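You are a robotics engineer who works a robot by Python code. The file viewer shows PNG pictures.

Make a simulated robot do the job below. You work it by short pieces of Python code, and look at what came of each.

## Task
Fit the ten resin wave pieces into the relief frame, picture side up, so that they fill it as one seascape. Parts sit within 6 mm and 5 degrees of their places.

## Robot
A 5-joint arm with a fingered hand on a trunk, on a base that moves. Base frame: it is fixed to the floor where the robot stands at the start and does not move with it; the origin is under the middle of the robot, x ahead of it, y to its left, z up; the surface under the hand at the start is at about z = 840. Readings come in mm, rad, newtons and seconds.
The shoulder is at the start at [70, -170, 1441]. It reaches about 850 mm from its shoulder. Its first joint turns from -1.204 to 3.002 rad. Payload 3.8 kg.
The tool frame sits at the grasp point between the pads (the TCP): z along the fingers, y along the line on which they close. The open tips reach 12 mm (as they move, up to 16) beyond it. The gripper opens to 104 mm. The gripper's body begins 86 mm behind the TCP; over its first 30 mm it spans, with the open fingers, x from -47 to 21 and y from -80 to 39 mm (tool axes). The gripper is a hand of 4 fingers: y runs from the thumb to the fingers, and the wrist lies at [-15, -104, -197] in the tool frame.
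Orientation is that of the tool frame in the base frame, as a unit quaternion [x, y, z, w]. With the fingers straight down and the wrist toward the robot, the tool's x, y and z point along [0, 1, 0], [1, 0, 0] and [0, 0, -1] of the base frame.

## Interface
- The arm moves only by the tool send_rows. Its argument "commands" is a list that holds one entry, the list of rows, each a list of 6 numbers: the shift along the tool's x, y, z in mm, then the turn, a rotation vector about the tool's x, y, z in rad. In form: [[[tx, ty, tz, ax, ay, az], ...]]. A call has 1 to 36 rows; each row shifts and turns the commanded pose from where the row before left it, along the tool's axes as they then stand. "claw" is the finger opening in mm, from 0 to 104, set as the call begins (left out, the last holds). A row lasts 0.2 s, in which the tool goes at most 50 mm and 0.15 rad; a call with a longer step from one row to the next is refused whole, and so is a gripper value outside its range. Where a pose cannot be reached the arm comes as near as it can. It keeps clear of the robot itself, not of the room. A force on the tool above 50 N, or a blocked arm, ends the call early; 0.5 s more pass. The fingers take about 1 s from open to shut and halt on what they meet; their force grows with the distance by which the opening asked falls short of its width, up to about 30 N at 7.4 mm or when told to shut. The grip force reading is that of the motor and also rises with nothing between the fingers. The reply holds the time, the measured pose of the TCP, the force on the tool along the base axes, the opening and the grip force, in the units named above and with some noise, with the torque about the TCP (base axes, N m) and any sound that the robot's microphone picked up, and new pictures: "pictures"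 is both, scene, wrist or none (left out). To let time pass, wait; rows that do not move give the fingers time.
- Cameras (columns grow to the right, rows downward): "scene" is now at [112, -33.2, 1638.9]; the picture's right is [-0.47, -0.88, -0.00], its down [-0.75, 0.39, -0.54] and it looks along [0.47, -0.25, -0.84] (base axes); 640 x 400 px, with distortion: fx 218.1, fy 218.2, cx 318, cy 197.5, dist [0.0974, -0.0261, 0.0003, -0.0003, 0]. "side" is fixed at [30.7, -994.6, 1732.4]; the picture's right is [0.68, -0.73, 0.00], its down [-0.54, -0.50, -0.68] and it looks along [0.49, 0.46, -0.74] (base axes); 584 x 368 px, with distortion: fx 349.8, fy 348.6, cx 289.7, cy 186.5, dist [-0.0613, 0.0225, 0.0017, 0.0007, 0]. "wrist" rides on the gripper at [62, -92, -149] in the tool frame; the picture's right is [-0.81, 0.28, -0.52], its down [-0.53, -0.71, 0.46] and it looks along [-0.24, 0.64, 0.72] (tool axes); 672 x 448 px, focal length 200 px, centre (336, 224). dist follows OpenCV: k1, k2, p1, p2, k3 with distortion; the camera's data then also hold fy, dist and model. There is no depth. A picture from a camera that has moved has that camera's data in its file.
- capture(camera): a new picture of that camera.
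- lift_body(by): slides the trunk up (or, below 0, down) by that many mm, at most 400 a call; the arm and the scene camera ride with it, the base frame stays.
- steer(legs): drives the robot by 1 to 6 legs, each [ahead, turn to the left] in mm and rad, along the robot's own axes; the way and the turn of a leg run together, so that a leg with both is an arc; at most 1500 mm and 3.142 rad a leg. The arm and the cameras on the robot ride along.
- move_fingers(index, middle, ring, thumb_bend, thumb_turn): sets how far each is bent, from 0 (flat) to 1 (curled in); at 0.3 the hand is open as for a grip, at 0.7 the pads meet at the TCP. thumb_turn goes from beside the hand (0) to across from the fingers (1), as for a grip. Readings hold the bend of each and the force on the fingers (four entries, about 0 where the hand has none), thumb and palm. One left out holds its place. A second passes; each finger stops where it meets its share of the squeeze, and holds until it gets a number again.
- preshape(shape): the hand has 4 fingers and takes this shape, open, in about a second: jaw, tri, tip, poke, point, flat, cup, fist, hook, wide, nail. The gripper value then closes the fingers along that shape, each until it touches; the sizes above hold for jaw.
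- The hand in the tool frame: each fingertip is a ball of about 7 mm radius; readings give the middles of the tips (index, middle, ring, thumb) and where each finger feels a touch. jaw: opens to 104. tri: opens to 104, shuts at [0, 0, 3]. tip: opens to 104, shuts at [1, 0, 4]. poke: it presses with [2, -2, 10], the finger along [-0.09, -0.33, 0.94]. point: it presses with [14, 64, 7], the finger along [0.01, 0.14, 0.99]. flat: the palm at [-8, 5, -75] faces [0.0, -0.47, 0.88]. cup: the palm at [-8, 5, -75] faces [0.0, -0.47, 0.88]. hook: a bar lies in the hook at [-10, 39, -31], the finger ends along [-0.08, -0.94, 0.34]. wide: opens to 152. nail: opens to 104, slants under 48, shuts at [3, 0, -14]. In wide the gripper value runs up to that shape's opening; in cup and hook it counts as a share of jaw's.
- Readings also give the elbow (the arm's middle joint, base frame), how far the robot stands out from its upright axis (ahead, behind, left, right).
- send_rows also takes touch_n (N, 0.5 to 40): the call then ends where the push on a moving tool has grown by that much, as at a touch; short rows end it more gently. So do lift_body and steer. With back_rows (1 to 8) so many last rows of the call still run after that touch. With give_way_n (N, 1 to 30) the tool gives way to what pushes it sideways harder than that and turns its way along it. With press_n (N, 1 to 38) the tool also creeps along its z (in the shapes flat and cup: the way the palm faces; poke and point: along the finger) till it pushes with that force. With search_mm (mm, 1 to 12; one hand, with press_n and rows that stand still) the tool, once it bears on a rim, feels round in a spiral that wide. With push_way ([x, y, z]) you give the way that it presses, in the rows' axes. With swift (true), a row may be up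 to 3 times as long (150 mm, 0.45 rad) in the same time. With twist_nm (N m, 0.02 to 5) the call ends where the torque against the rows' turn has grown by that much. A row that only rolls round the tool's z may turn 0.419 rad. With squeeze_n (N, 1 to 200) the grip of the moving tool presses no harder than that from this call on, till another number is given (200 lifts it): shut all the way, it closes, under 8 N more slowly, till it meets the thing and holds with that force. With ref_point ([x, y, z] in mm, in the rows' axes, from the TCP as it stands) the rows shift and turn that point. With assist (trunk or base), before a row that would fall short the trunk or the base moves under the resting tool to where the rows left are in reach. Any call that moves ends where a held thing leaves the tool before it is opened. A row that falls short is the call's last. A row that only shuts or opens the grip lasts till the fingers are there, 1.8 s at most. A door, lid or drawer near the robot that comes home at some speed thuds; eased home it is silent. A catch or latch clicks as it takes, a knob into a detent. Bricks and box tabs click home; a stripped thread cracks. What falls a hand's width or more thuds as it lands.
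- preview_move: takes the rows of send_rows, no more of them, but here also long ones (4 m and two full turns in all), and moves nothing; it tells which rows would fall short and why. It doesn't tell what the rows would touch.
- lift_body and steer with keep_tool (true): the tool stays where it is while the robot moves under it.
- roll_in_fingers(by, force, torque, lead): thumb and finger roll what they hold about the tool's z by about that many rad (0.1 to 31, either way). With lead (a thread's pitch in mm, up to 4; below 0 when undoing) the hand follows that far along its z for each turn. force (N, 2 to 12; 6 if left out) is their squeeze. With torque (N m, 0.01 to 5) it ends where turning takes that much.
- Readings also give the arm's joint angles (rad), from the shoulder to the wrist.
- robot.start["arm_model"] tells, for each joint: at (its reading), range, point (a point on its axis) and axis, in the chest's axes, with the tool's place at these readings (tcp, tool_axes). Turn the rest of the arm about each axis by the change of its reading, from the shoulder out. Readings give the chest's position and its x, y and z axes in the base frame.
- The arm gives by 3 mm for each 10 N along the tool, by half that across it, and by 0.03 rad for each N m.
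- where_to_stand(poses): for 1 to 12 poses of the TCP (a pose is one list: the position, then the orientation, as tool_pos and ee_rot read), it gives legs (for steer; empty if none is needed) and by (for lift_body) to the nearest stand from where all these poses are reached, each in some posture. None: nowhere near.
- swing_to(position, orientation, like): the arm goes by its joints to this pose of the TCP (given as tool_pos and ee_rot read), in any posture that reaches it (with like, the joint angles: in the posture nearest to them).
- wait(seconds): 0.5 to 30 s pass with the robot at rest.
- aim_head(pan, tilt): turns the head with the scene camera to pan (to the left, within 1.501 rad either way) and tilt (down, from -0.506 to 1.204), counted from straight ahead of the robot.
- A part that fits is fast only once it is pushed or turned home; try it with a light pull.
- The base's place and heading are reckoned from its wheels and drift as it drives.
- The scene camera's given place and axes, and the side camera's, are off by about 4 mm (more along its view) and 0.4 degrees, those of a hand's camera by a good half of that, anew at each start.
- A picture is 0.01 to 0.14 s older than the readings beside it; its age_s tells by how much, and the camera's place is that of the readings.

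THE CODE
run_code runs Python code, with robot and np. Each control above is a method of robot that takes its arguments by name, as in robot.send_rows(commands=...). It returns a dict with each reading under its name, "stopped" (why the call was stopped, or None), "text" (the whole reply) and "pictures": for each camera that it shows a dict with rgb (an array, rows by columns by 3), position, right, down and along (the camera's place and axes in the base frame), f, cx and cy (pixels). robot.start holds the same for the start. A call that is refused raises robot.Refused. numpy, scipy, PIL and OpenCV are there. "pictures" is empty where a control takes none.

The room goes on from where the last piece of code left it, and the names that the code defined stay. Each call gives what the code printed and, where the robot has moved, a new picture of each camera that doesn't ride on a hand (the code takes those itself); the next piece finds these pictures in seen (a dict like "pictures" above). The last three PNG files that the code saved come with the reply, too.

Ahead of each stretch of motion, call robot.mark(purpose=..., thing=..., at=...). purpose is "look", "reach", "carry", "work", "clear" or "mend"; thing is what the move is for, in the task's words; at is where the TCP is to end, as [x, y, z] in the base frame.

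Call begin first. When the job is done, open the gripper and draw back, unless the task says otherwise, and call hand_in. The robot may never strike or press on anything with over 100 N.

Request:
begin()

```text
The code runs in /workdir/runs/start0.
t: 0.0
tool_pos: [348.3, -487.0, 980.8]
ee_rot: [0.707, 0.707, 0.0, 0.0]
ft_force: [-0.4, 1.2, -0.2]
wrist_torque: [-0.01, 0.02, 0.0]
gripper_width: 103.3
finger_force: 0.0
shape: jaw
bend: [0.3, 0.3, 0.3, 0.3, 0.97]
finger forces: [0.0, 0.0, 0.0, 0.0, 0.0, 0.0]
fingertips: [[5.9, 57.9, 3.0], [-11.2, 59.2, 4.7], [-28.8, 58.4, 0.8], [0.5, -59.1, 2.2]]
joint angles: [-0.925, 1.511, 0.0, 1.698, 0.0, -0.127, 1.511]
elbow: [71.6, -505.7, 1405.0]
trunk travel left (down, up): [-894.0, 46.0]
robot x, y, heading: [0.6, 2.3, -0.0]
stands out: [424.0, 272.0, 309.0, 575.0]
chest position: [0.3, -0.3, 1441.5]
chest axes: [[1.0, 0.0, 0.0], [0.0, 1.0, 0.0003], [0.0, -0.0003, 1.0]]
head pan, tilt: [-0.485, 1.004]
at 0 s; pictures: scene, side
```

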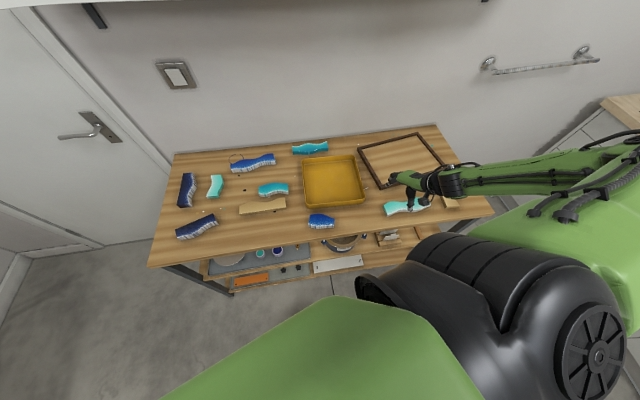

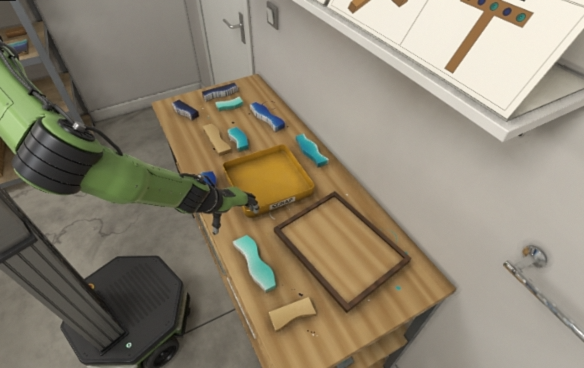

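```python
import numpy as np, cv2, json
from PIL import Image
print(robot.start.keys())
for k,v in robot.start.items():
    if k not in('pictures','text'): print(k, v)
for c,p in robot.start['pictures'].items():
    print(c, {k:(v if k!='rgb' else v.shape) for k,v in p.items()})
w=robot.capture(camera='wrist')
print(w.keys())
p=w['pictures']['wrist']
print({k:(v if k!='rgb' else v.shape) for k,v in p.items()})
Image.fromarray(p['rgb']).resize((1344,896),Image.LANCZOS).save('w0.png')
s=robot.start['pictures']['scene']['rgb']
Image.fromarray(s[100:300,130:510]).resize((1520,800),Image.LANCZOS).save('s0.png')
s=robot.start['pictures']['side']['rgb']
Image.fromarray(s[60:368,140:470]).resize((1320,1232),Image.LANCZOS).save('d0.png')
```

```text
dict_keys(['stopped', 'text', 't', 'tool_pos', 'ee_rot', 'ft_force', 'wrist_torque', 'gripper_width', 'finger_force', 'shape', 'bend', 'finger forces', 'fingertips', 'joint angles', 'elbow', 'trunk travel left (down, up)', 'robot x, y, heading', 'stands out', 'chest position', 'chest axes', 'head pan, tilt', 'pictures', 'arm_model'])
stopped None
t 0.0
tool_pos [348.3, -487.0, 980.8]
ee_rot [0.707, 0.707, 0.0, 0.0]
ft_force [-0.4, 1.2, -0.2]
wrist_torque [-0.01, 0.02, 0.0]
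gripper_width 103.3
finger_force 0.0
shape jaw
bend [0.3, 0.3, 0.3, 0.3, 0.97]
finger forces [0.0, 0.0, 0.0, 0.0, 0.0, 0.0]
fingertips [[5.9, 57.9, 3.0], [-11.2, 59.2, 4.7], [-28.8, 58.4, 0.8], [0.5, -59.1, 2.2]]
joint angles [-0.925, 1.511, 0.0, 1.698, 0.0, -0.127, 1.511]
elbow [71.6, -505.7, 1405.0]
trunk travel left (down, up) [-894.0, 46.0]
robot x, y, heading [0.6, 2.3, -0.0]
stands out [424.0, 272.0, 309.0, 575.0]
chest position [0.3, -0.3, 1441.5]
chest axes [[1.0, 0.0, 0.0], [0.0, 1.0, 0.0003], [0.0, -0.0003, 1.0]]
head pan, tilt [-0.485, 1.004]
arm_model {'at': [-0.92502, 1.51146, 0.0, 1.6989, 0.0, -0.12828, 1.51146], 'range': [[-1.15192, 2.96706], [-0.40143, 2.56563], [0.0, 0.0], [0.03491, 2.51327], [0.0, 0.0], [-2.00713, 2.00713], [-3.00197, 3.00197]], 'point': [[70.0, -100.0, 0.1], [70.0, -169.1, 0.1], [65.2, -270.8, -3.5], [71.7, -508.1, -35.6], [127.3, -525.9, -111.1], [243.6, -501.3, -262.9], [276.7, -501.4, -306.8]], 'axis': [[0.0, -1.0, 0.0003], [-0.6018, 0.0002, 0.7986], [0.0, 0.0, 0.0], [0.7972, -0.0591, 0.6008], [0.0, 0.0, 0.0], [0.7972, -0.0591, 0.6008], [0.6018, -0.0003, -0.7986]], 'slides': [False, False, False, False, False, False, False], 'tcp': [348.0, -486.4, -460.1], 'tool_axes': [[0.0, 1.0, -0.0003], [1.0, 0.0, 0.0], [0.0, -0.0003, -1.0]]}
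scene {'position': array([ 112. ,  -33.2, 1638.9]), 'right': array([-4.661e-01, -8.847e-01, -3.000e-04]), 'down': array([-0.7465,  0.3934, -0.5366]), 'along': array([ 0.4749, -0.25  , -0.8438]), 'f': 218.1, 'cx': 318.0, 'cy': 197.5, 'fy': 218.2, 'dist': array([ 0.0974, -0.0261,  0.0003, -0.0003,  0.    ]), 'model': 'radial', 'age_s': 0.079, 'rgb': (400, 640, 3)}
wrist {'position': array([ 256.1, -424.8, 1128.9]), 'right': array([ 0.2744, -0.8109,  0.5167]), 'down': array([-0.7133, -0.532 , -0.4562]), 'along': array([ 0.6448, -0.2434, -0.7245]), 'f': 200.3, 'cx': 336.0, 'cy': 224.0, 'age_s': 0.105, 'rgb': (448, 672, 3)}
side {'position': array([  30.7, -994.6, 1732.4]), 'right': array([ 0.6845, -0.729 ,  0.    ]), 'down': array([-0.5367, -0.504 , -0.6767]), 'along': array([ 0.4933,  0.4632, -0.7362]), 'f': 349.8, 'cx': 289.7, 'cy': 186.5, 'fy': 348.6, 'dist': array([-0.0613,  0.0225,  0.0017,  0.0007,  0.    ]), 'model': 'radial', 'age_s': 0.092, 'rgb': (368, 584, 3)}
dict_keys(['stopped', 'text', 'taken', 'pictures'])
{'position': array([ 256.1, -424.8, 1128.9]), 'right': array([ 0.2744, -0.8109,  0.5167]), 'down': array([-0.7133, -0.532 , -0.4562]), 'along': array([ 0.6448, -0.2434, -0.7245]), 'f': 200.3, 'cx': 336.0, 'cy': 224.0, 'age_s': 0.105, 'rgb': (448, 672, 3)}
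at 0 s; pictures: w0.png, s0.png, d0.png
```

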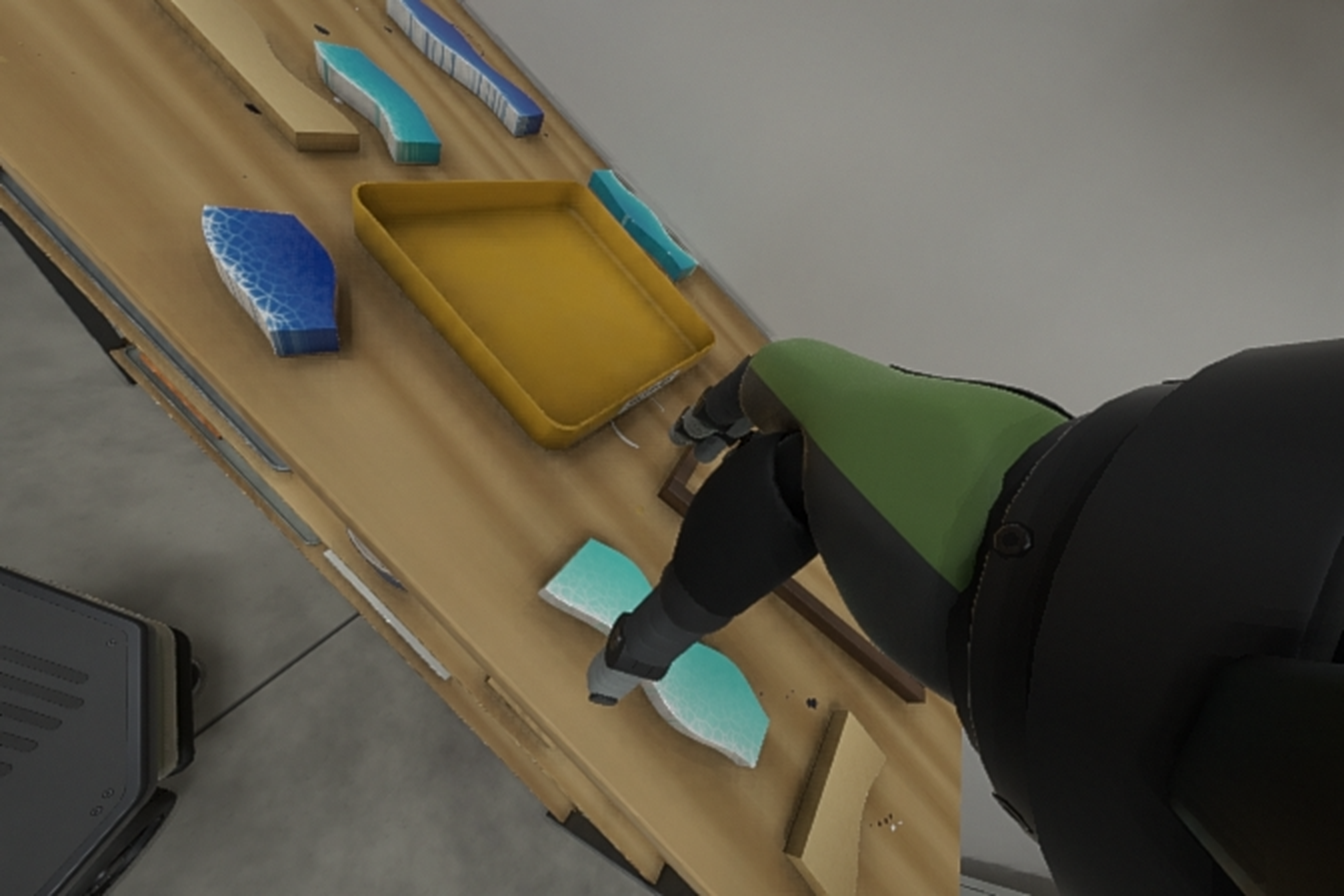

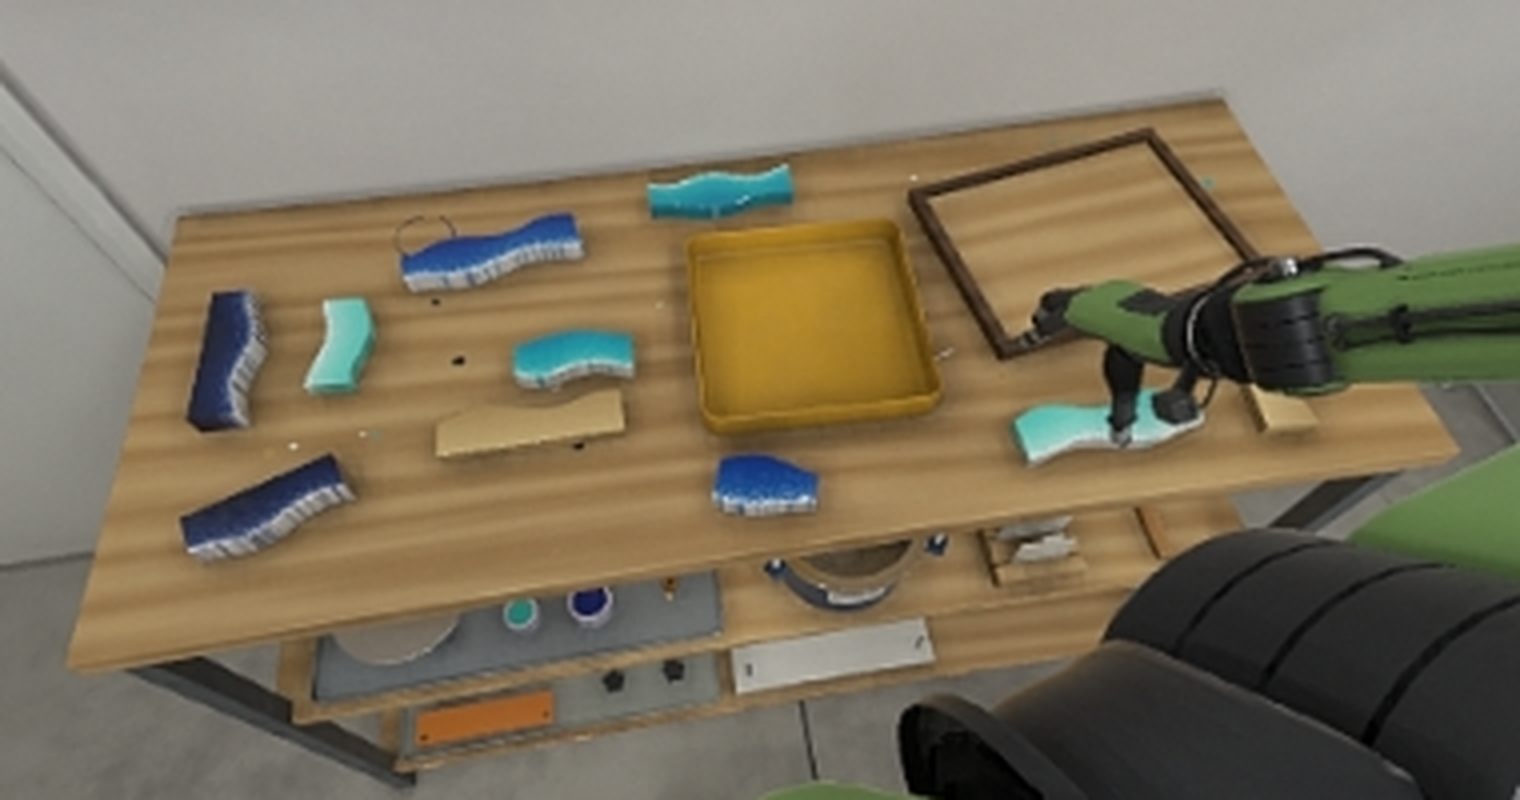

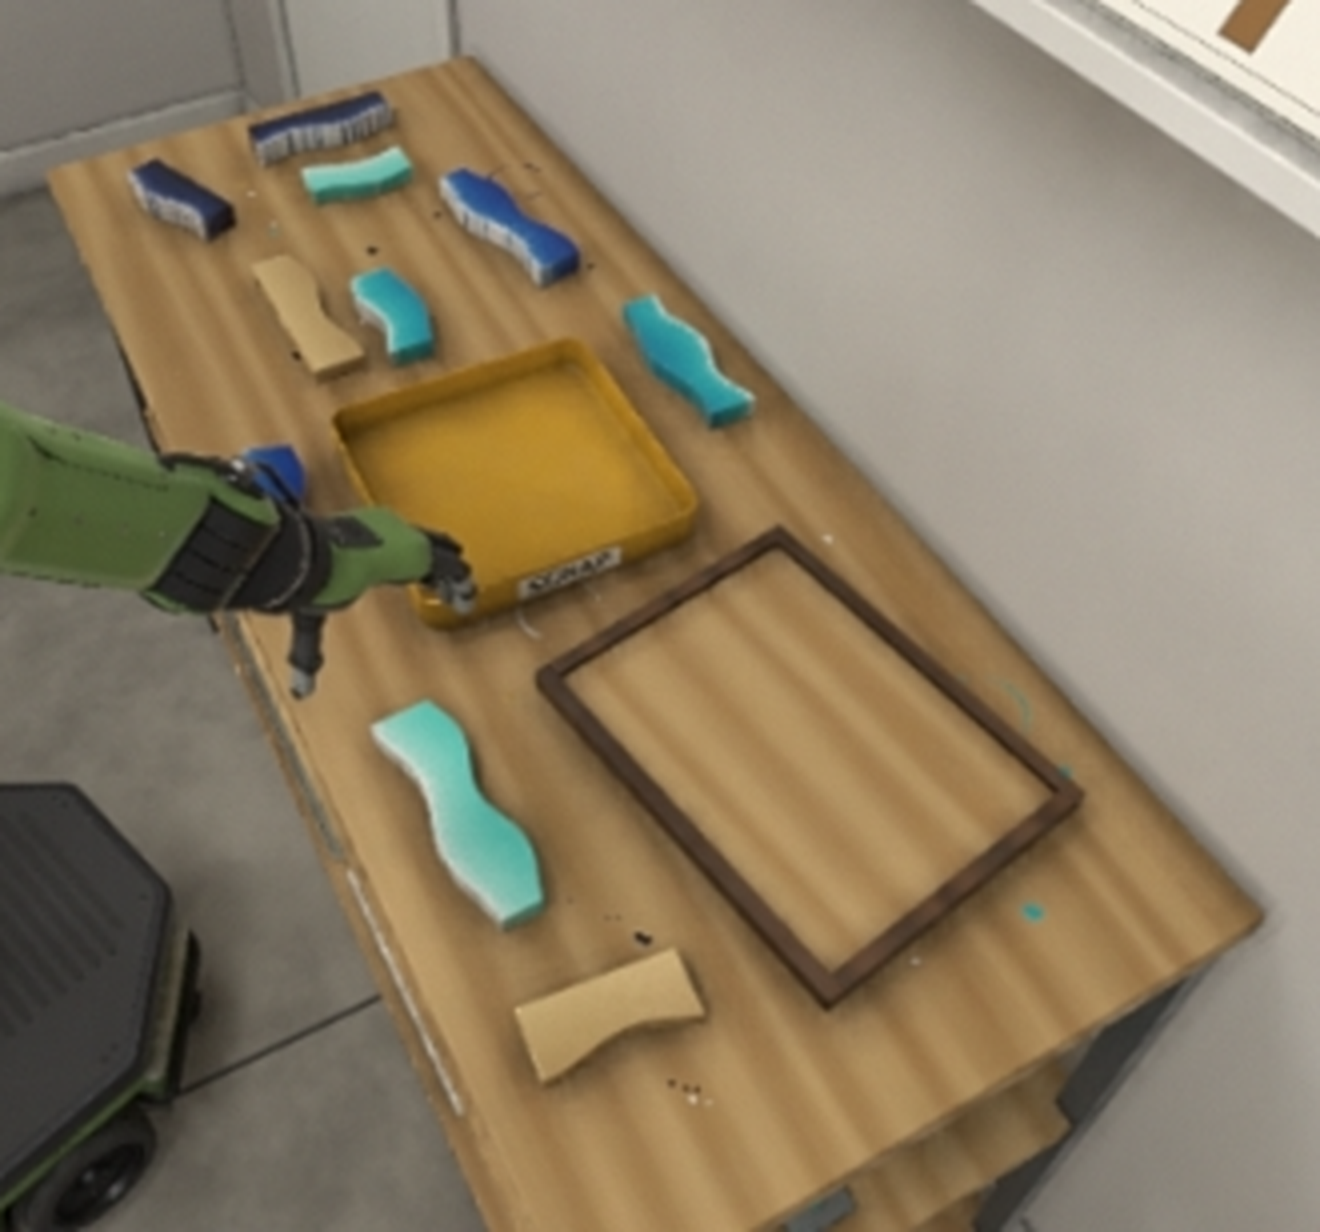

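```python
from scipy.spatial.transform import Rotation as Rot
def cap(cam,n=6):
    ps=[robot.capture(camera=cam)['pictures'][cam] for i in range(n)]
    p=dict(ps[-1]); p['rgb']=np.mean([q['rgb'].astype(np.float32) for q in ps],0)
    for k in ('position','right','down','along'): p[k]=np.mean([q[k] for q in ps],0)
    return p
def camR(p):
    R=np.array([p['right'],p['down'],p['along']],float)
    u,s,vt=np.linalg.svd(R); return u@vt
def proj(p,P):
    P=np.asarray(P,float); sh=P.shape[:-1]
    c=(P.reshape(-1,3)-p['position'])@camR(p).T
    z=np.maximum(c[:,2],1e-3); x=c[:,0]/z; y=c[:,1]/z
    if 'dist' in p:
        k1,k2,p1,p2,k3=p['dist']; r2=x*x+y*y
        d=1+k1*r2+k2*r2**2+k3*r2**3
        bad=r2>3.2
        x,y=x*d+2*p1*x*y+p2*(r2+2*x*x), y*d+p1*(r2+2*y*y)+2*p2*x*y
        x[bad]=1e3
    return np.stack([p['f']*x+p['cx'],p.get('fy',p['f'])*y+p['cy']],-1).reshape(sh+(2,))
def ray(p,uv):
    uv=np.asarray(uv,float).reshape(-1,2)
    x0=(uv[:,0]-p['cx'])/p['f']; y0=(uv[:,1]-p['cy'])/p.get('fy',p['f'])
    x,y=x0.copy(),y0.copy()
    if 'dist' in p:
        k1,k2,p1,p2,k3=p['dist']
        for i in range(40):
            r2=x*x+y*y; d=1+k1*r2+k2*r2**2+k3*r2**3
            x,y=(x0-2*p1*x*y-p2*(r2+2*x*x))/d,(y0-p1*(r2+2*y*y)-2*p2*x*y)/d
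    return np.stack([x,y,np.ones_like(x)],-1)@camR(p)
def back(p,uv,z):
    d=ray(p,uv); t=(z-p['position'][2])/d[:,2]
    return p['position']+d*t[:,None]
def ortho(p,z,xr,yr,s=1.0,grid=50):
    # picture up = +x, right = -y
    xs=np.arange(xr[1],xr[0],-1/s); ys=np.arange(yr[1],yr[0],-1/s)
    Y,X=np.meshgrid(ys,xs); P=np.stack([X,Y,np.full_like(X,z)],-1)
    uv=proj(p,P).astype(np.float32)
    im=cv2.remap(p['rgb'].astype(np.float32),uv[...,0],uv[...,1],cv2.INTER_CUBIC)
    im=np.clip(im,0,255).astype(np.uint8).copy()
    if grid:
        for x in np.arange(np.ceil(xr[0]/grid)*grid,xr[1],grid):
            r=int(round((xr[1]-x)*s)); cv2.putText(im,str(int(x)),(0,r+4),0,0.4,(255,0,0),1)
            for y in np.arange(np.ceil(yr[0]/grid)*grid,yr[1],grid):
                c=int(round((yr[1]-y)*s)); cv2.drawMarker(im,(c,r),(255,0,0),cv2.MARKER_CROSS,5,1)
        for y in np.arange(np.ceil(yr[0]/grid)*grid,yr[1],grid):
            c=int(round((yr[1]-y)*s)); cv2.putText(im,str(int(y)),(c-14,12),0,0.36,(255,0,0),1)
    return im
def save(im,n): Image.fromarray(np.clip(im,0,255).astype(np.uint8)).save(n)
S0=cap('scene',10); D0=cap('side',10); W0=cap('wrist',10)
save(ortho(S0,860,(200,900),(-950,650),1.0),'o_s.png')
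save(ortho(D0,860,(200,900),(-950,650),1.0),'o_d.png')
save(ortho(W0,860,(200,900),(-950,650),1.0),'o_w.png')
```

```text
at 0 s; pictures: o_s.png, o_d.png, o_w.png
```

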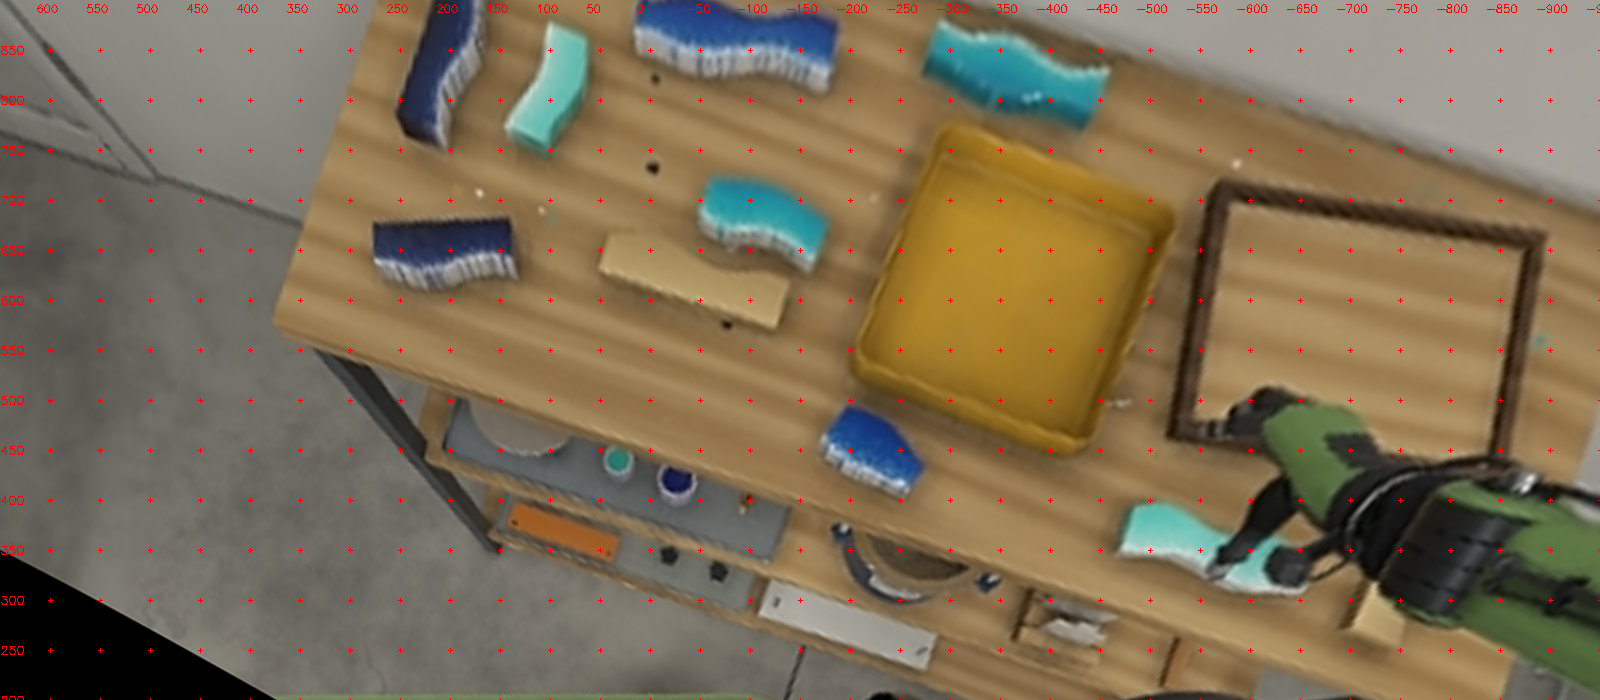

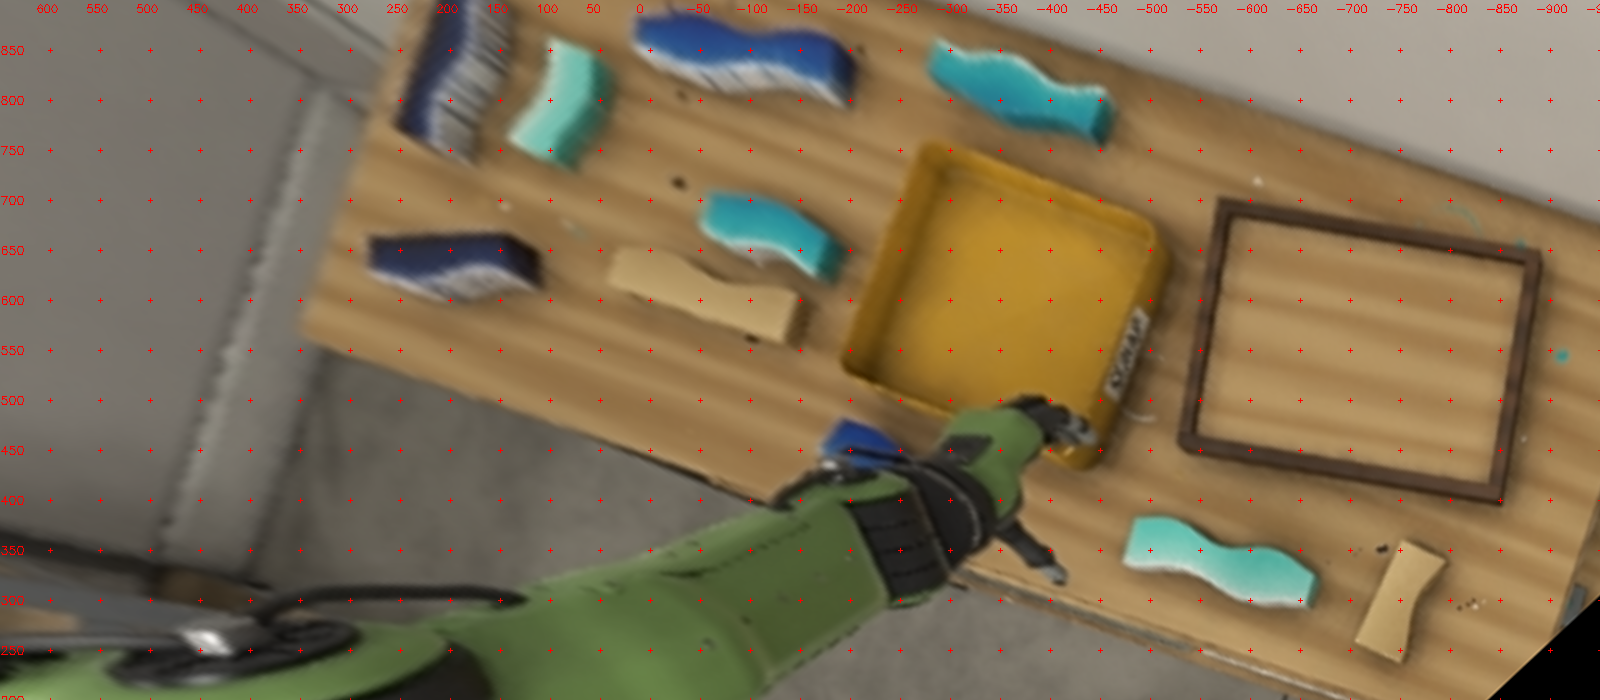

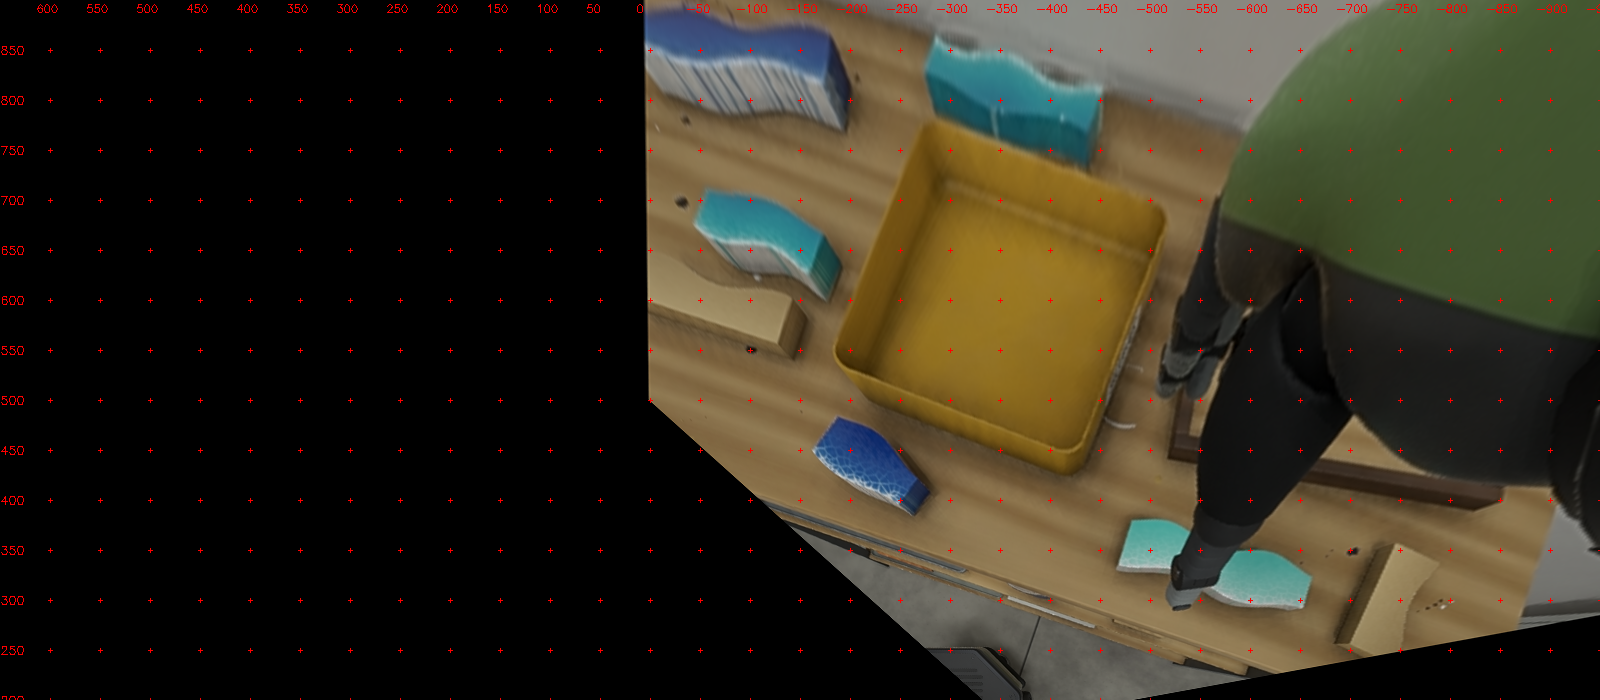

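```python
AM=robot.start['arm_model']
JI=[0,1,3,5,6]
q0=np.array(AM['at'])[JI]; QR=np.array(AM['range'])[JI]
JP=np.array(AM['point'])[JI]; JA=np.array(AM['axis'])[JI]; JA=JA/np.linalg.norm(JA,axis=1)[:,None]
TCP0=np.array(AM['tcp']); TR0=np.array(AM['tool_axes']).T
def rod(a,t):
    K=np.array([[0,-a[2],a[1]],[a[2],0,-a[0]],[-a[1],a[0],0]]); return np.eye(3)+np.sin(t)*K+(1-np.cos(t))*K@K
def fk(q,full=False):
    R=np.eye(3); t=np.zeros(3); pts=[]; axs=[]
    for i in range(5):
        pts.append(R@JP[i]+t); axs.append(R@JA[i])
        Ri=rod(JA[i],q[i]-q0[i]); t=R@(JP[i]-Ri@JP[i])+t; R=R@Ri
    if full: return R@TCP0+t,R@TR0,np.array(pts),np.array(axs)
    return R@TCP0+t,R@TR0
def Rdown(yaw):
    # yaw = direction of tool y (thumb->fingers)
    c,s=np.cos(yaw),np.sin(yaw)
    return np.array([[-s,c,0],[c,s,0],[0,0,-1.]]).T
def ik(xy,R,qi,it=40):
    q=np.array(qi,float)
    for k in range(it):
        p,Rc,pts,axs=fk(q,True)
        e=np.r_[(np.array(xy)-p[:2])/300, Rot.from_matrix(R@Rc.T).as_rotvec()]
        if np.abs(e).max()<1e-4: return q,p[2],pts
        J=np.vstack([np.cross(axs,p-pts).T[:2]/300,axs.T])
        dq=np.linalg.solve(J.T@J+1e-4*np.eye(5),J.T@e)
        dq*=min(1,0.4/np.abs(dq).max())
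        q=np.clip(q+dq,QR[:,0],QR[:,1])
    return None
print(np.linalg.norm(JP[2]-JP[1]),np.linalg.norm(JP[3]-JP[2]),np.linalg.norm(TCP0-JP[3]))
rng=np.random.default_rng(0)
seeds=[q0]+[rng.uniform(QR[:,0],QR[:,1]) for i in range(7)]
def ikall(xy,R):
    out=[]
    for s in seeds:
        r=ik(xy,R,s,25)
        if r is not None and not any(np.abs(r[0]-o[0]).max()<0.05 for o in out): out.append(r)
    return out
import time
t0=time.time()
for yaw in (0,-45,45):
    print('yaw',yaw)
    for x in (300,450,600,700):
        print(x,[ (y,[int(r[1]) for r in ikall((x,y),Rdown(np.radians(yaw)))]) for y in (200,0,-200,-400,-600)])
print(time.time()-t0)
```

```text
340.87883477857645 285.06339645770026 223.62739098777686
yaw 0
300 [(200, []), (0, []), (-200, []), (-400, [-480]), (-600, [-468])]
450 [(200, []), (0, []), (-200, []), (-400, [-372]), (-600, [-347, 140])]
600 [(200, []), (0, []), (-200, []), (-400, [-265]), (-600, [])]
700 [(200, []), (0, []), (-200, []), (-400, []), (-600, [])]
yaw -45
300 [(200, []), (0, []), (-200, []), (-400, [-495]), (-600, [-474])]
450 [(200, []), (0, []), (-200, []), (-400, [-519]), (-600, [])]
600 [(200, []), (0, []), (-200, []), (-400, [-352]), (-600, [-32])]
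700 [(200, []), (0, []), (-200, []), (-400, []), (-600, [])]
yaw 45
300 [(200, []), (0, []), (-200, []), (-400, [-463]), (-600, [-391])]
450 [(200, []), (0, []), (-200, [-143]), (-400, [-339, 211]), (-600, [-172, -57])]
600 [(200, []), (0, []), (-200, []), (-400, []), (-600, [])]
700 [(200, []), (0, []), (-200, []), (-400, []), (-600, [])]
3.1928927898406982
at 0 s; pictures: none, as the robot has not moved
```

```python
def rodv(a,t):
    K=np.array([[0,-a[2],a[1]],[a[2],0,-a[0]],[-a[1],a[0],0]])
    return np.eye(3)+np.sin(t)[:,None,None]*K+(1-np.cos(t))[:,None,None]*(K@K)
def fkv(Q):
    N=len(Q); R=np.tile(np.eye(3),(N,1,1)); t=np.zeros((N,3)); pts=[];axs=[]
    for i in range(5):
        pts.append(R@JP[i]+t); axs.append(R@JA[i])
        Ri=rodv(JA[i],Q[:,i]-q0[i]); t=np.einsum('nij,nj->ni',R,JP[i]-Ri@JP[i])+t; R=R@Ri
    return R@TCP0+t,R@TR0,np.stack(pts,1),np.stack(axs,1)
N=400000
Q=rng.uniform(QR[:,0],QR[:,1],(N,5))
for k in range(14):
    p,R,pts,axs=fkv(Q); z=R[:,:,2]; e=np.array([0,0,-1.])-z
    J=np.stack([np.cross(axs[:,3],z),np.cross(axs[:,4],z)],-1)
    A=np.einsum('nij,nik->njk',J,J)+1e-3*np.eye(2)
    d=np.linalg.solve(A,np.einsum('nij,ni->nj',J,e)[...,None])[...,0]
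    Q[:,3:]=np.clip(Q[:,3:]+np.clip(d,-0.7,0.7),QR[3:,0],QR[3:,1])
p,R,pts,axs=fkv(Q)
ok=(R[:,2,2]<-0.99999)&(p[:,2]<100)&(p[:,2]>-640)
DB=dict(Q=Q[ok],p=p[ok],yaw=np.arctan2(R[ok,1,1],R[ok,0,1]),el=pts[ok,2],wr=pts[ok,3])
print(ok.sum())
tiles=[]
for yw in (-120,-90,-60,-30,0,30,60,90,120,150):
    im=np.full((400,320,3),255,np.uint8)
    m=np.abs((np.degrees(DB['yaw'])-yw+180)%360-180)<4
    for x in range(-400,1000,200): cv2.line(im,(0,int((900-x)/3.5)),(320,int((900-x)/3.5)),(220,220,220))
    for y in range(-1000,400,200): cv2.line(im,(int((200-y)/3.5),0),(int((200-y)/3.5),400),(220,220,220))
    for P in DB['p'][m]:
        c=cv2.applyColorMap(np.uint8([[np.clip((P[2]+640)/740*255,0,255)]]),cv2.COLORMAP_JET)[0,0][::-1]
        cv2.circle(im,(int((200-P[1])/3.5),int((900-P[0])/3.5)),2,tuple(int(v) for v in c),-1)
    cv2.circle(im,(int(200/3.5),int(900/3.5)),int(300/3.5),(0,0,0)); cv2.circle(im,(int(370/3.5),int(830/3.5)),4,(0,0,0),-1)
    cv2.putText(im,str(yw),(5,20),0,0.6,(0,0,0),2); im[:,-1]=0; im[-1]=0
    tiles.append(im)
save(np.vstack([np.hstack(tiles[:5]),np.hstack(tiles[5:])]),'map.png')
```

```text
65338
at 0 s; pictures: map.png
```

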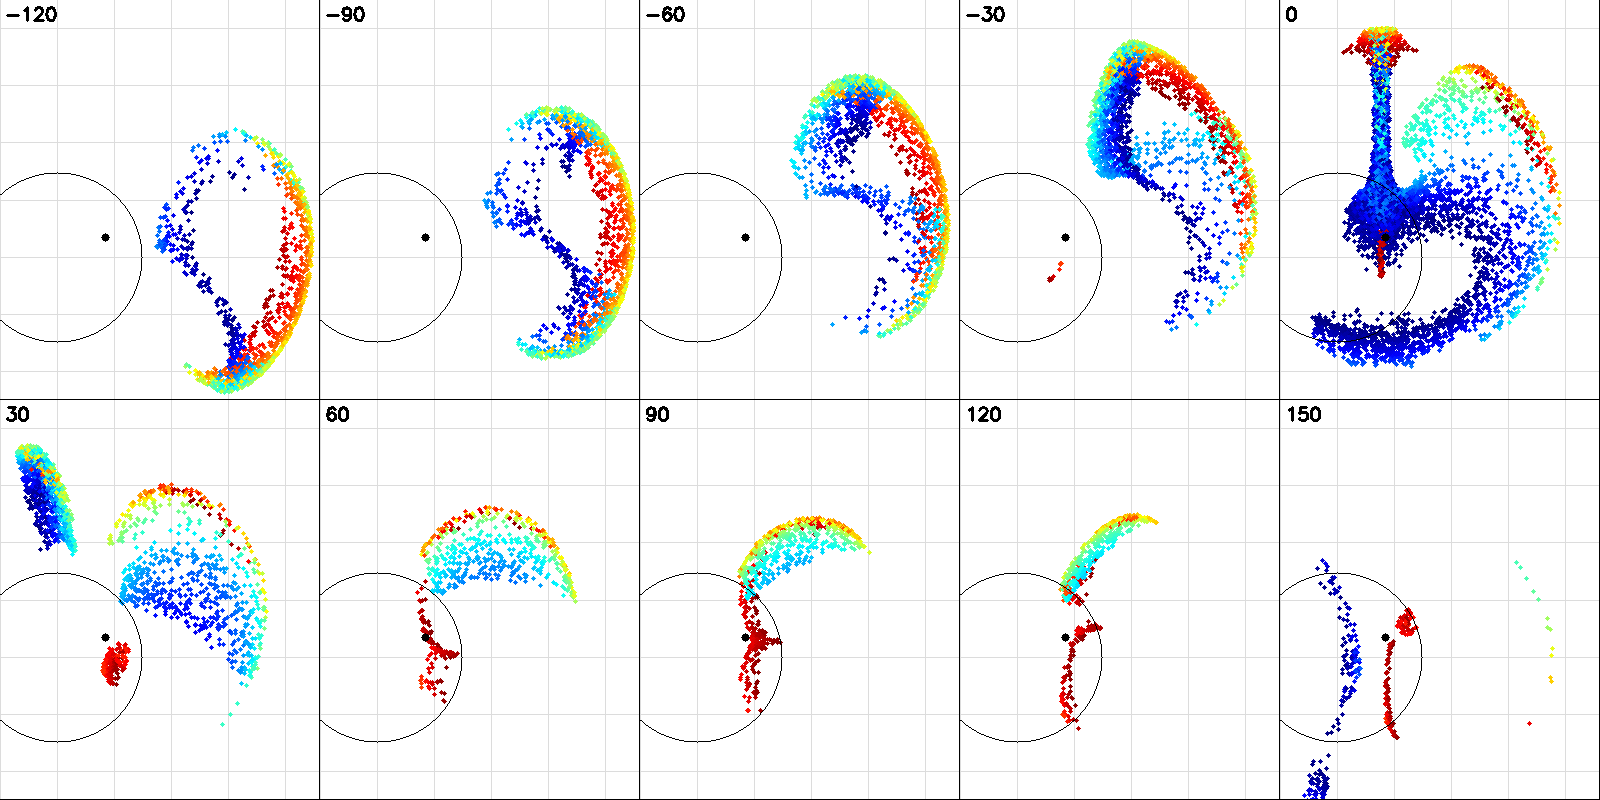

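```python
for rows in ([[0,0,40,0,0,0]],[[0,0,40,0,0,0]]*3,[[0,40,0,0,0,0]]*5,[[0,0,0,0,0,0.15]]*8,[[0,0,0,0,0,-0.15]]*8,[[40,0,0,0,0,0]]*6):
    r=robot.preview_move(commands=[rows]); print(rows[0],len(rows),{k:v for k,v in r.items() if k not in('pictures',)})
for P,yw in (([350,-560,860],-8),([450,-700,860],-8),([650,-700,860],-8),([650,200,860],0)):
    r=robot.where_to_stand(poses=[P+list(Rot.from_matrix(Rdown(np.radians(yw))).as_quat())]); print(r)
```

```text
[0, 0, 40, 0, 0, 0] 1 {'stopped': None, 'text': "would fall short: row 1 (row 1: the arm can't take that pose from this posture; short by 39.0 mm and 0.0 rad; no clear posture reaches the last pose from here; with assist the robot looks for a place from which the rows are in reach)\nfingertips at the last pose, as now bent (base frame): [[406.0, -481.0, 938.0], [407.0, -498.0, 937.0], [407.0, -515.0, 941.0], [289.0, -487.0, 939.0]]", 'would fall short': "row 1 (row 1: the arm can't take that pose from this posture; short by 39.0 mm and 0.0 rad; no clear posture reaches the last pose from here; with assist the robot looks for a place from which the rows are in reach)", 'fingertips at the last pose, as now bent (base frame)': [[406.0, -481.0, 938.0], [407.0, -498.0, 937.0], [407.0, -515.0, 941.0], [289.0, -487.0, 939.0]]}
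[0, 0, 40, 0, 0, 0] 3 {'stopped': None, 'text': "would fall short: row 1, 2, 3 (row 1: the arm can't take that pose from this posture; short by 39.0 mm and 0.0 rad; no clear posture reaches the last pose from here; with assist the robot looks for a place from which the rows are in reach)\nfingertips at the last pose, as now bent (base frame): [[406.0, -481.0, 858.0], [407.0, -498.0, 857.0], [407.0, -515.0, 861.0], [289.0, -487.0, 859.0]]", 'would fall short': "row 1, 2, 3 (row 1: the arm can't take that pose from this posture; short by 39.0 mm and 0.0 rad; no clear posture reaches the last pose from here; with assist the robot looks for a place from which the rows are in reach)", 'fingertips at the last pose, as now bent (base frame)': [[406.0, -481.0, 858.0], [407.0, -498.0, 857.0], [407.0, -515.0, 861.0], [289.0, -487.0, 859.0]]}
[0, 40, 0, 0, 0, 0] 5 {'stopped': None, 'text': "would fall short: row 1, 2, 3, 4, 5 (row 1: the arm can't take that pose from this posture; short by 38.0 mm and 0.0 rad; no clear posture reaches the last pose from here; it does with the base 200.0 mm ahead and 0.0 to the left; with assist the robot looks for a place from which the rows are in reach)\nfingertips at the last pose, as now bent (base frame): [[606.0, -481.0, 978.0], [607.0, -498.0, 977.0], [607.0, -515.0, 981.0], [489.0, -487.0, 979.0]]", 'would fall short': "row 1, 2, 3, 4, 5 (row 1: the arm can't take that pose from this posture; short by 38.0 mm and 0.0 rad; no clear posture reaches the last pose from here; it does with the base 200.0 mm ahead and 0.0 to the left; with assist the robot looks for a place from which the rows are in reach)", 'fingertips at the last pose, as now bent (base frame)': [[606.0, -481.0, 978.0], [607.0, -498.0, 977.0], [607.0, -515.0, 981.0], [489.0, -487.0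, 979.0]]}
[0, 0, 0, 0, 0, 0.15] 8 {'stopped': None, 'text': "would fall short: row 2, 3, 4, 5, 6, 7, 8 (row 2: the arm can't take that pose from this posture; short by 2.0 mm and 0.052 rad; no clear posture reaches the last pose from here; it does with the base -200.0 mm ahead and 0.0 to the left and the trunk moved by -150.0; with assist the robot looks for a place from which the rows are in reach)\nfingertips at the last pose, as now bent (base frame): [[375.0, -539.0, 978.0], [359.0, -546.0, 977.0], [343.0, -552.0, 981.0], [327.0, -432.0, 979.0]]", 'would fall short': "row 2, 3, 4, 5, 6, 7, 8 (row 2: the arm can't take that pose from this posture; short by 2.0 mm and 0.052 rad; no clear posture reaches the last pose from here; it does with the base -200.0 mm ahead and 0.0 to the left and the trunk moved by -150.0; with assist the robot looks for a place from which the rows are in reach)", 'fingertips at the last pose, as now bent (base frame)': [[375.0, -539.0, 978.0], [359.0, -546.0, 977.0], [343.0, -552.0, 981.0], [327.0, -432.0, 979.0]]}
[0, 0, 0, 0, 0, -0.15] 8 {'stopped': None, 'text': "would fall short: row 2, 3, 4, 5, 6, 7, 8 (row 2: the arm can't take that pose from this posture; short by 2.0 mm and 0.157 rad; no clear posture reaches the last pose from here; it does with the tool turned by [-0.471, -0.209, 0.0] rad about the base axes; with assist the robot looks for a place from which the rows are in reach)\nfingertips at the last pose, as now bent (base frame): [[363.0, -430.0, 978.0], [380.0, -436.0, 977.0], [396.0, -442.0, 981.0], [327.0, -542.0, 979.0]]", 'would fall short': "row 2, 3, 4, 5, 6, 7, 8 (row 2: the arm can't take that pose from this posture; short by 2.0 mm and 0.157 rad; no clear posture reaches the last pose from here; it does with the tool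 turned by [-0.471, -0.209, 0.0] rad about the base axes; with assist the robot looks for a place from which the rows are in reach)", 'fingertips at the last pose, as now bent (base frame)': [[363.0, -430.0, 978.0], [380.0, -436.0, 977.0], [396.0, -442.0, 981.0], [327.0, -542.0, 979.0]]}
[40, 0, 0, 0, 0, 0] 6 {'stopped': None, 'text': "would fall short: row 1, 2, 3, 4, 5, 6 (row 1: the arm can't take that pose from this posture; short by 10.0 mm and 0.0 rad; no clear posture reaches the last pose from here; with assist the robot looks for a place from which the rows are in reach)\nfingertips at the last pose, as now bent (base frame): [[406.0, -241.0, 978.0], [407.0, -258.0, 977.0], [407.0, -275.0, 981.0], [289.0, -247.0, 979.0]]", 'would fall short': "row 1, 2, 3, 4, 5, 6 (row 1: the arm can't take that pose from this posture; short by 10.0 mm and 0.0 rad; no clear posture reaches the last pose from here; with assist the robot looks for a place from which the rows are in reach)", 'fingertips at the last pose, as now bent (base frame)': [[406.0, -241.0, 978.0], [407.0, -258.0, 977.0], [407.0, -275.0, 981.0], [289.0, -247.0, 979.0]]}
{'stopped': None, 'text': 'legs: [[0.0, -1.571], [150.0, 0.0], [0.0, 1.833]]\nby: 0.0', 'legs': [[0.0, -1.571], [150.0, 0.0], [0.0, 1.833]], 'by': 0.0, 'pictures': {}}
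{'stopped': None, 'text': 'legs: [[0.0, -1.571], [150.0, 0.0], [0.0, 1.571]]\nby: -200.0', 'legs': [[0.0, -1.571], [150.0, 0.0], [0.0, 1.571]], 'by': -200.0, 'pictures': {}}
{'stopped': None, 'text': 'legs: None\nby: None', 'legs': None, 'by': None, 'pictures': {}}
{'stopped': None, 'text': 'legs: [[0.0, 1.326], [309.2, 0.0], [0.0, -1.065]]\nby: -100.0', 'legs': [[0.0, 1.326], [309.2, 0.0], [0.0, -1.065]], 'by': -100.0, 'pictures': {}}
at 0 s; pictures: scene, side
```

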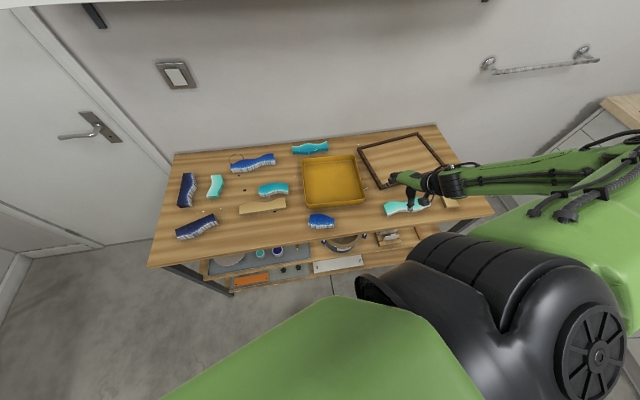

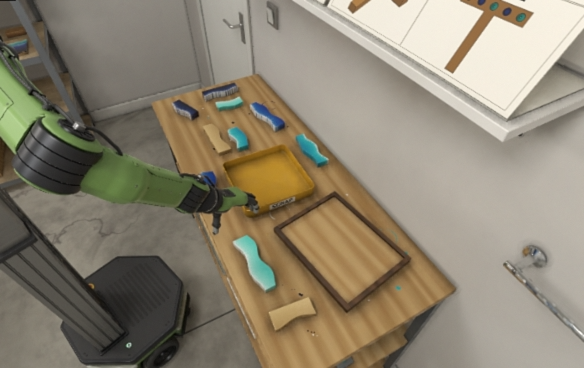

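```python
def crop(p,x0,y0,x1,y1,s=6,step=10,gain=1.0):
    im=p['rgb'] if isinstance(p,dict) else p
    M=np.array([[s,0,-x0*s],[0,s,-y0*s]],float)
    o=cv2.warpAffine(im.astype(np.float32),M,(int((x1-x0)*s),int((y1-y0)*s)),flags=cv2.INTER_CUBIC)
    o=np.clip(o*gain,0,255).astype(np.uint8).copy()
    if step:
        for x in range(int(np.ceil(x0/step)*step),int(x1),step):
            cv2.putText(o,str(x),(int((x-x0)*s)-12,12),0,0.38,(255,0,0),1)
            for y in range(int(np.ceil(y0/step)*step),int(y1),step):
                cv2.circle(o,(int((x-x0)*s),int((y-y0)*s)),1,(255,0,0),-1)
        for y in range(int(np.ceil(y0/step)*step),int(y1),step):
            cv2.putText(o,str(y),(0,int((y-y0)*s)+4),0,0.38,(255,0,0),1)
    return o
save(crop(W0,80,0,290,190,6,gain=1.3),'c1.png')
save(crop(W0,250,220,490,448,5,gain=1.3),'c2.png')
save(crop(D0,220,175,430,350,7),'c3.png')
```

```text
at 0 s; pictures: c1.png, c2.png, c3.png
```

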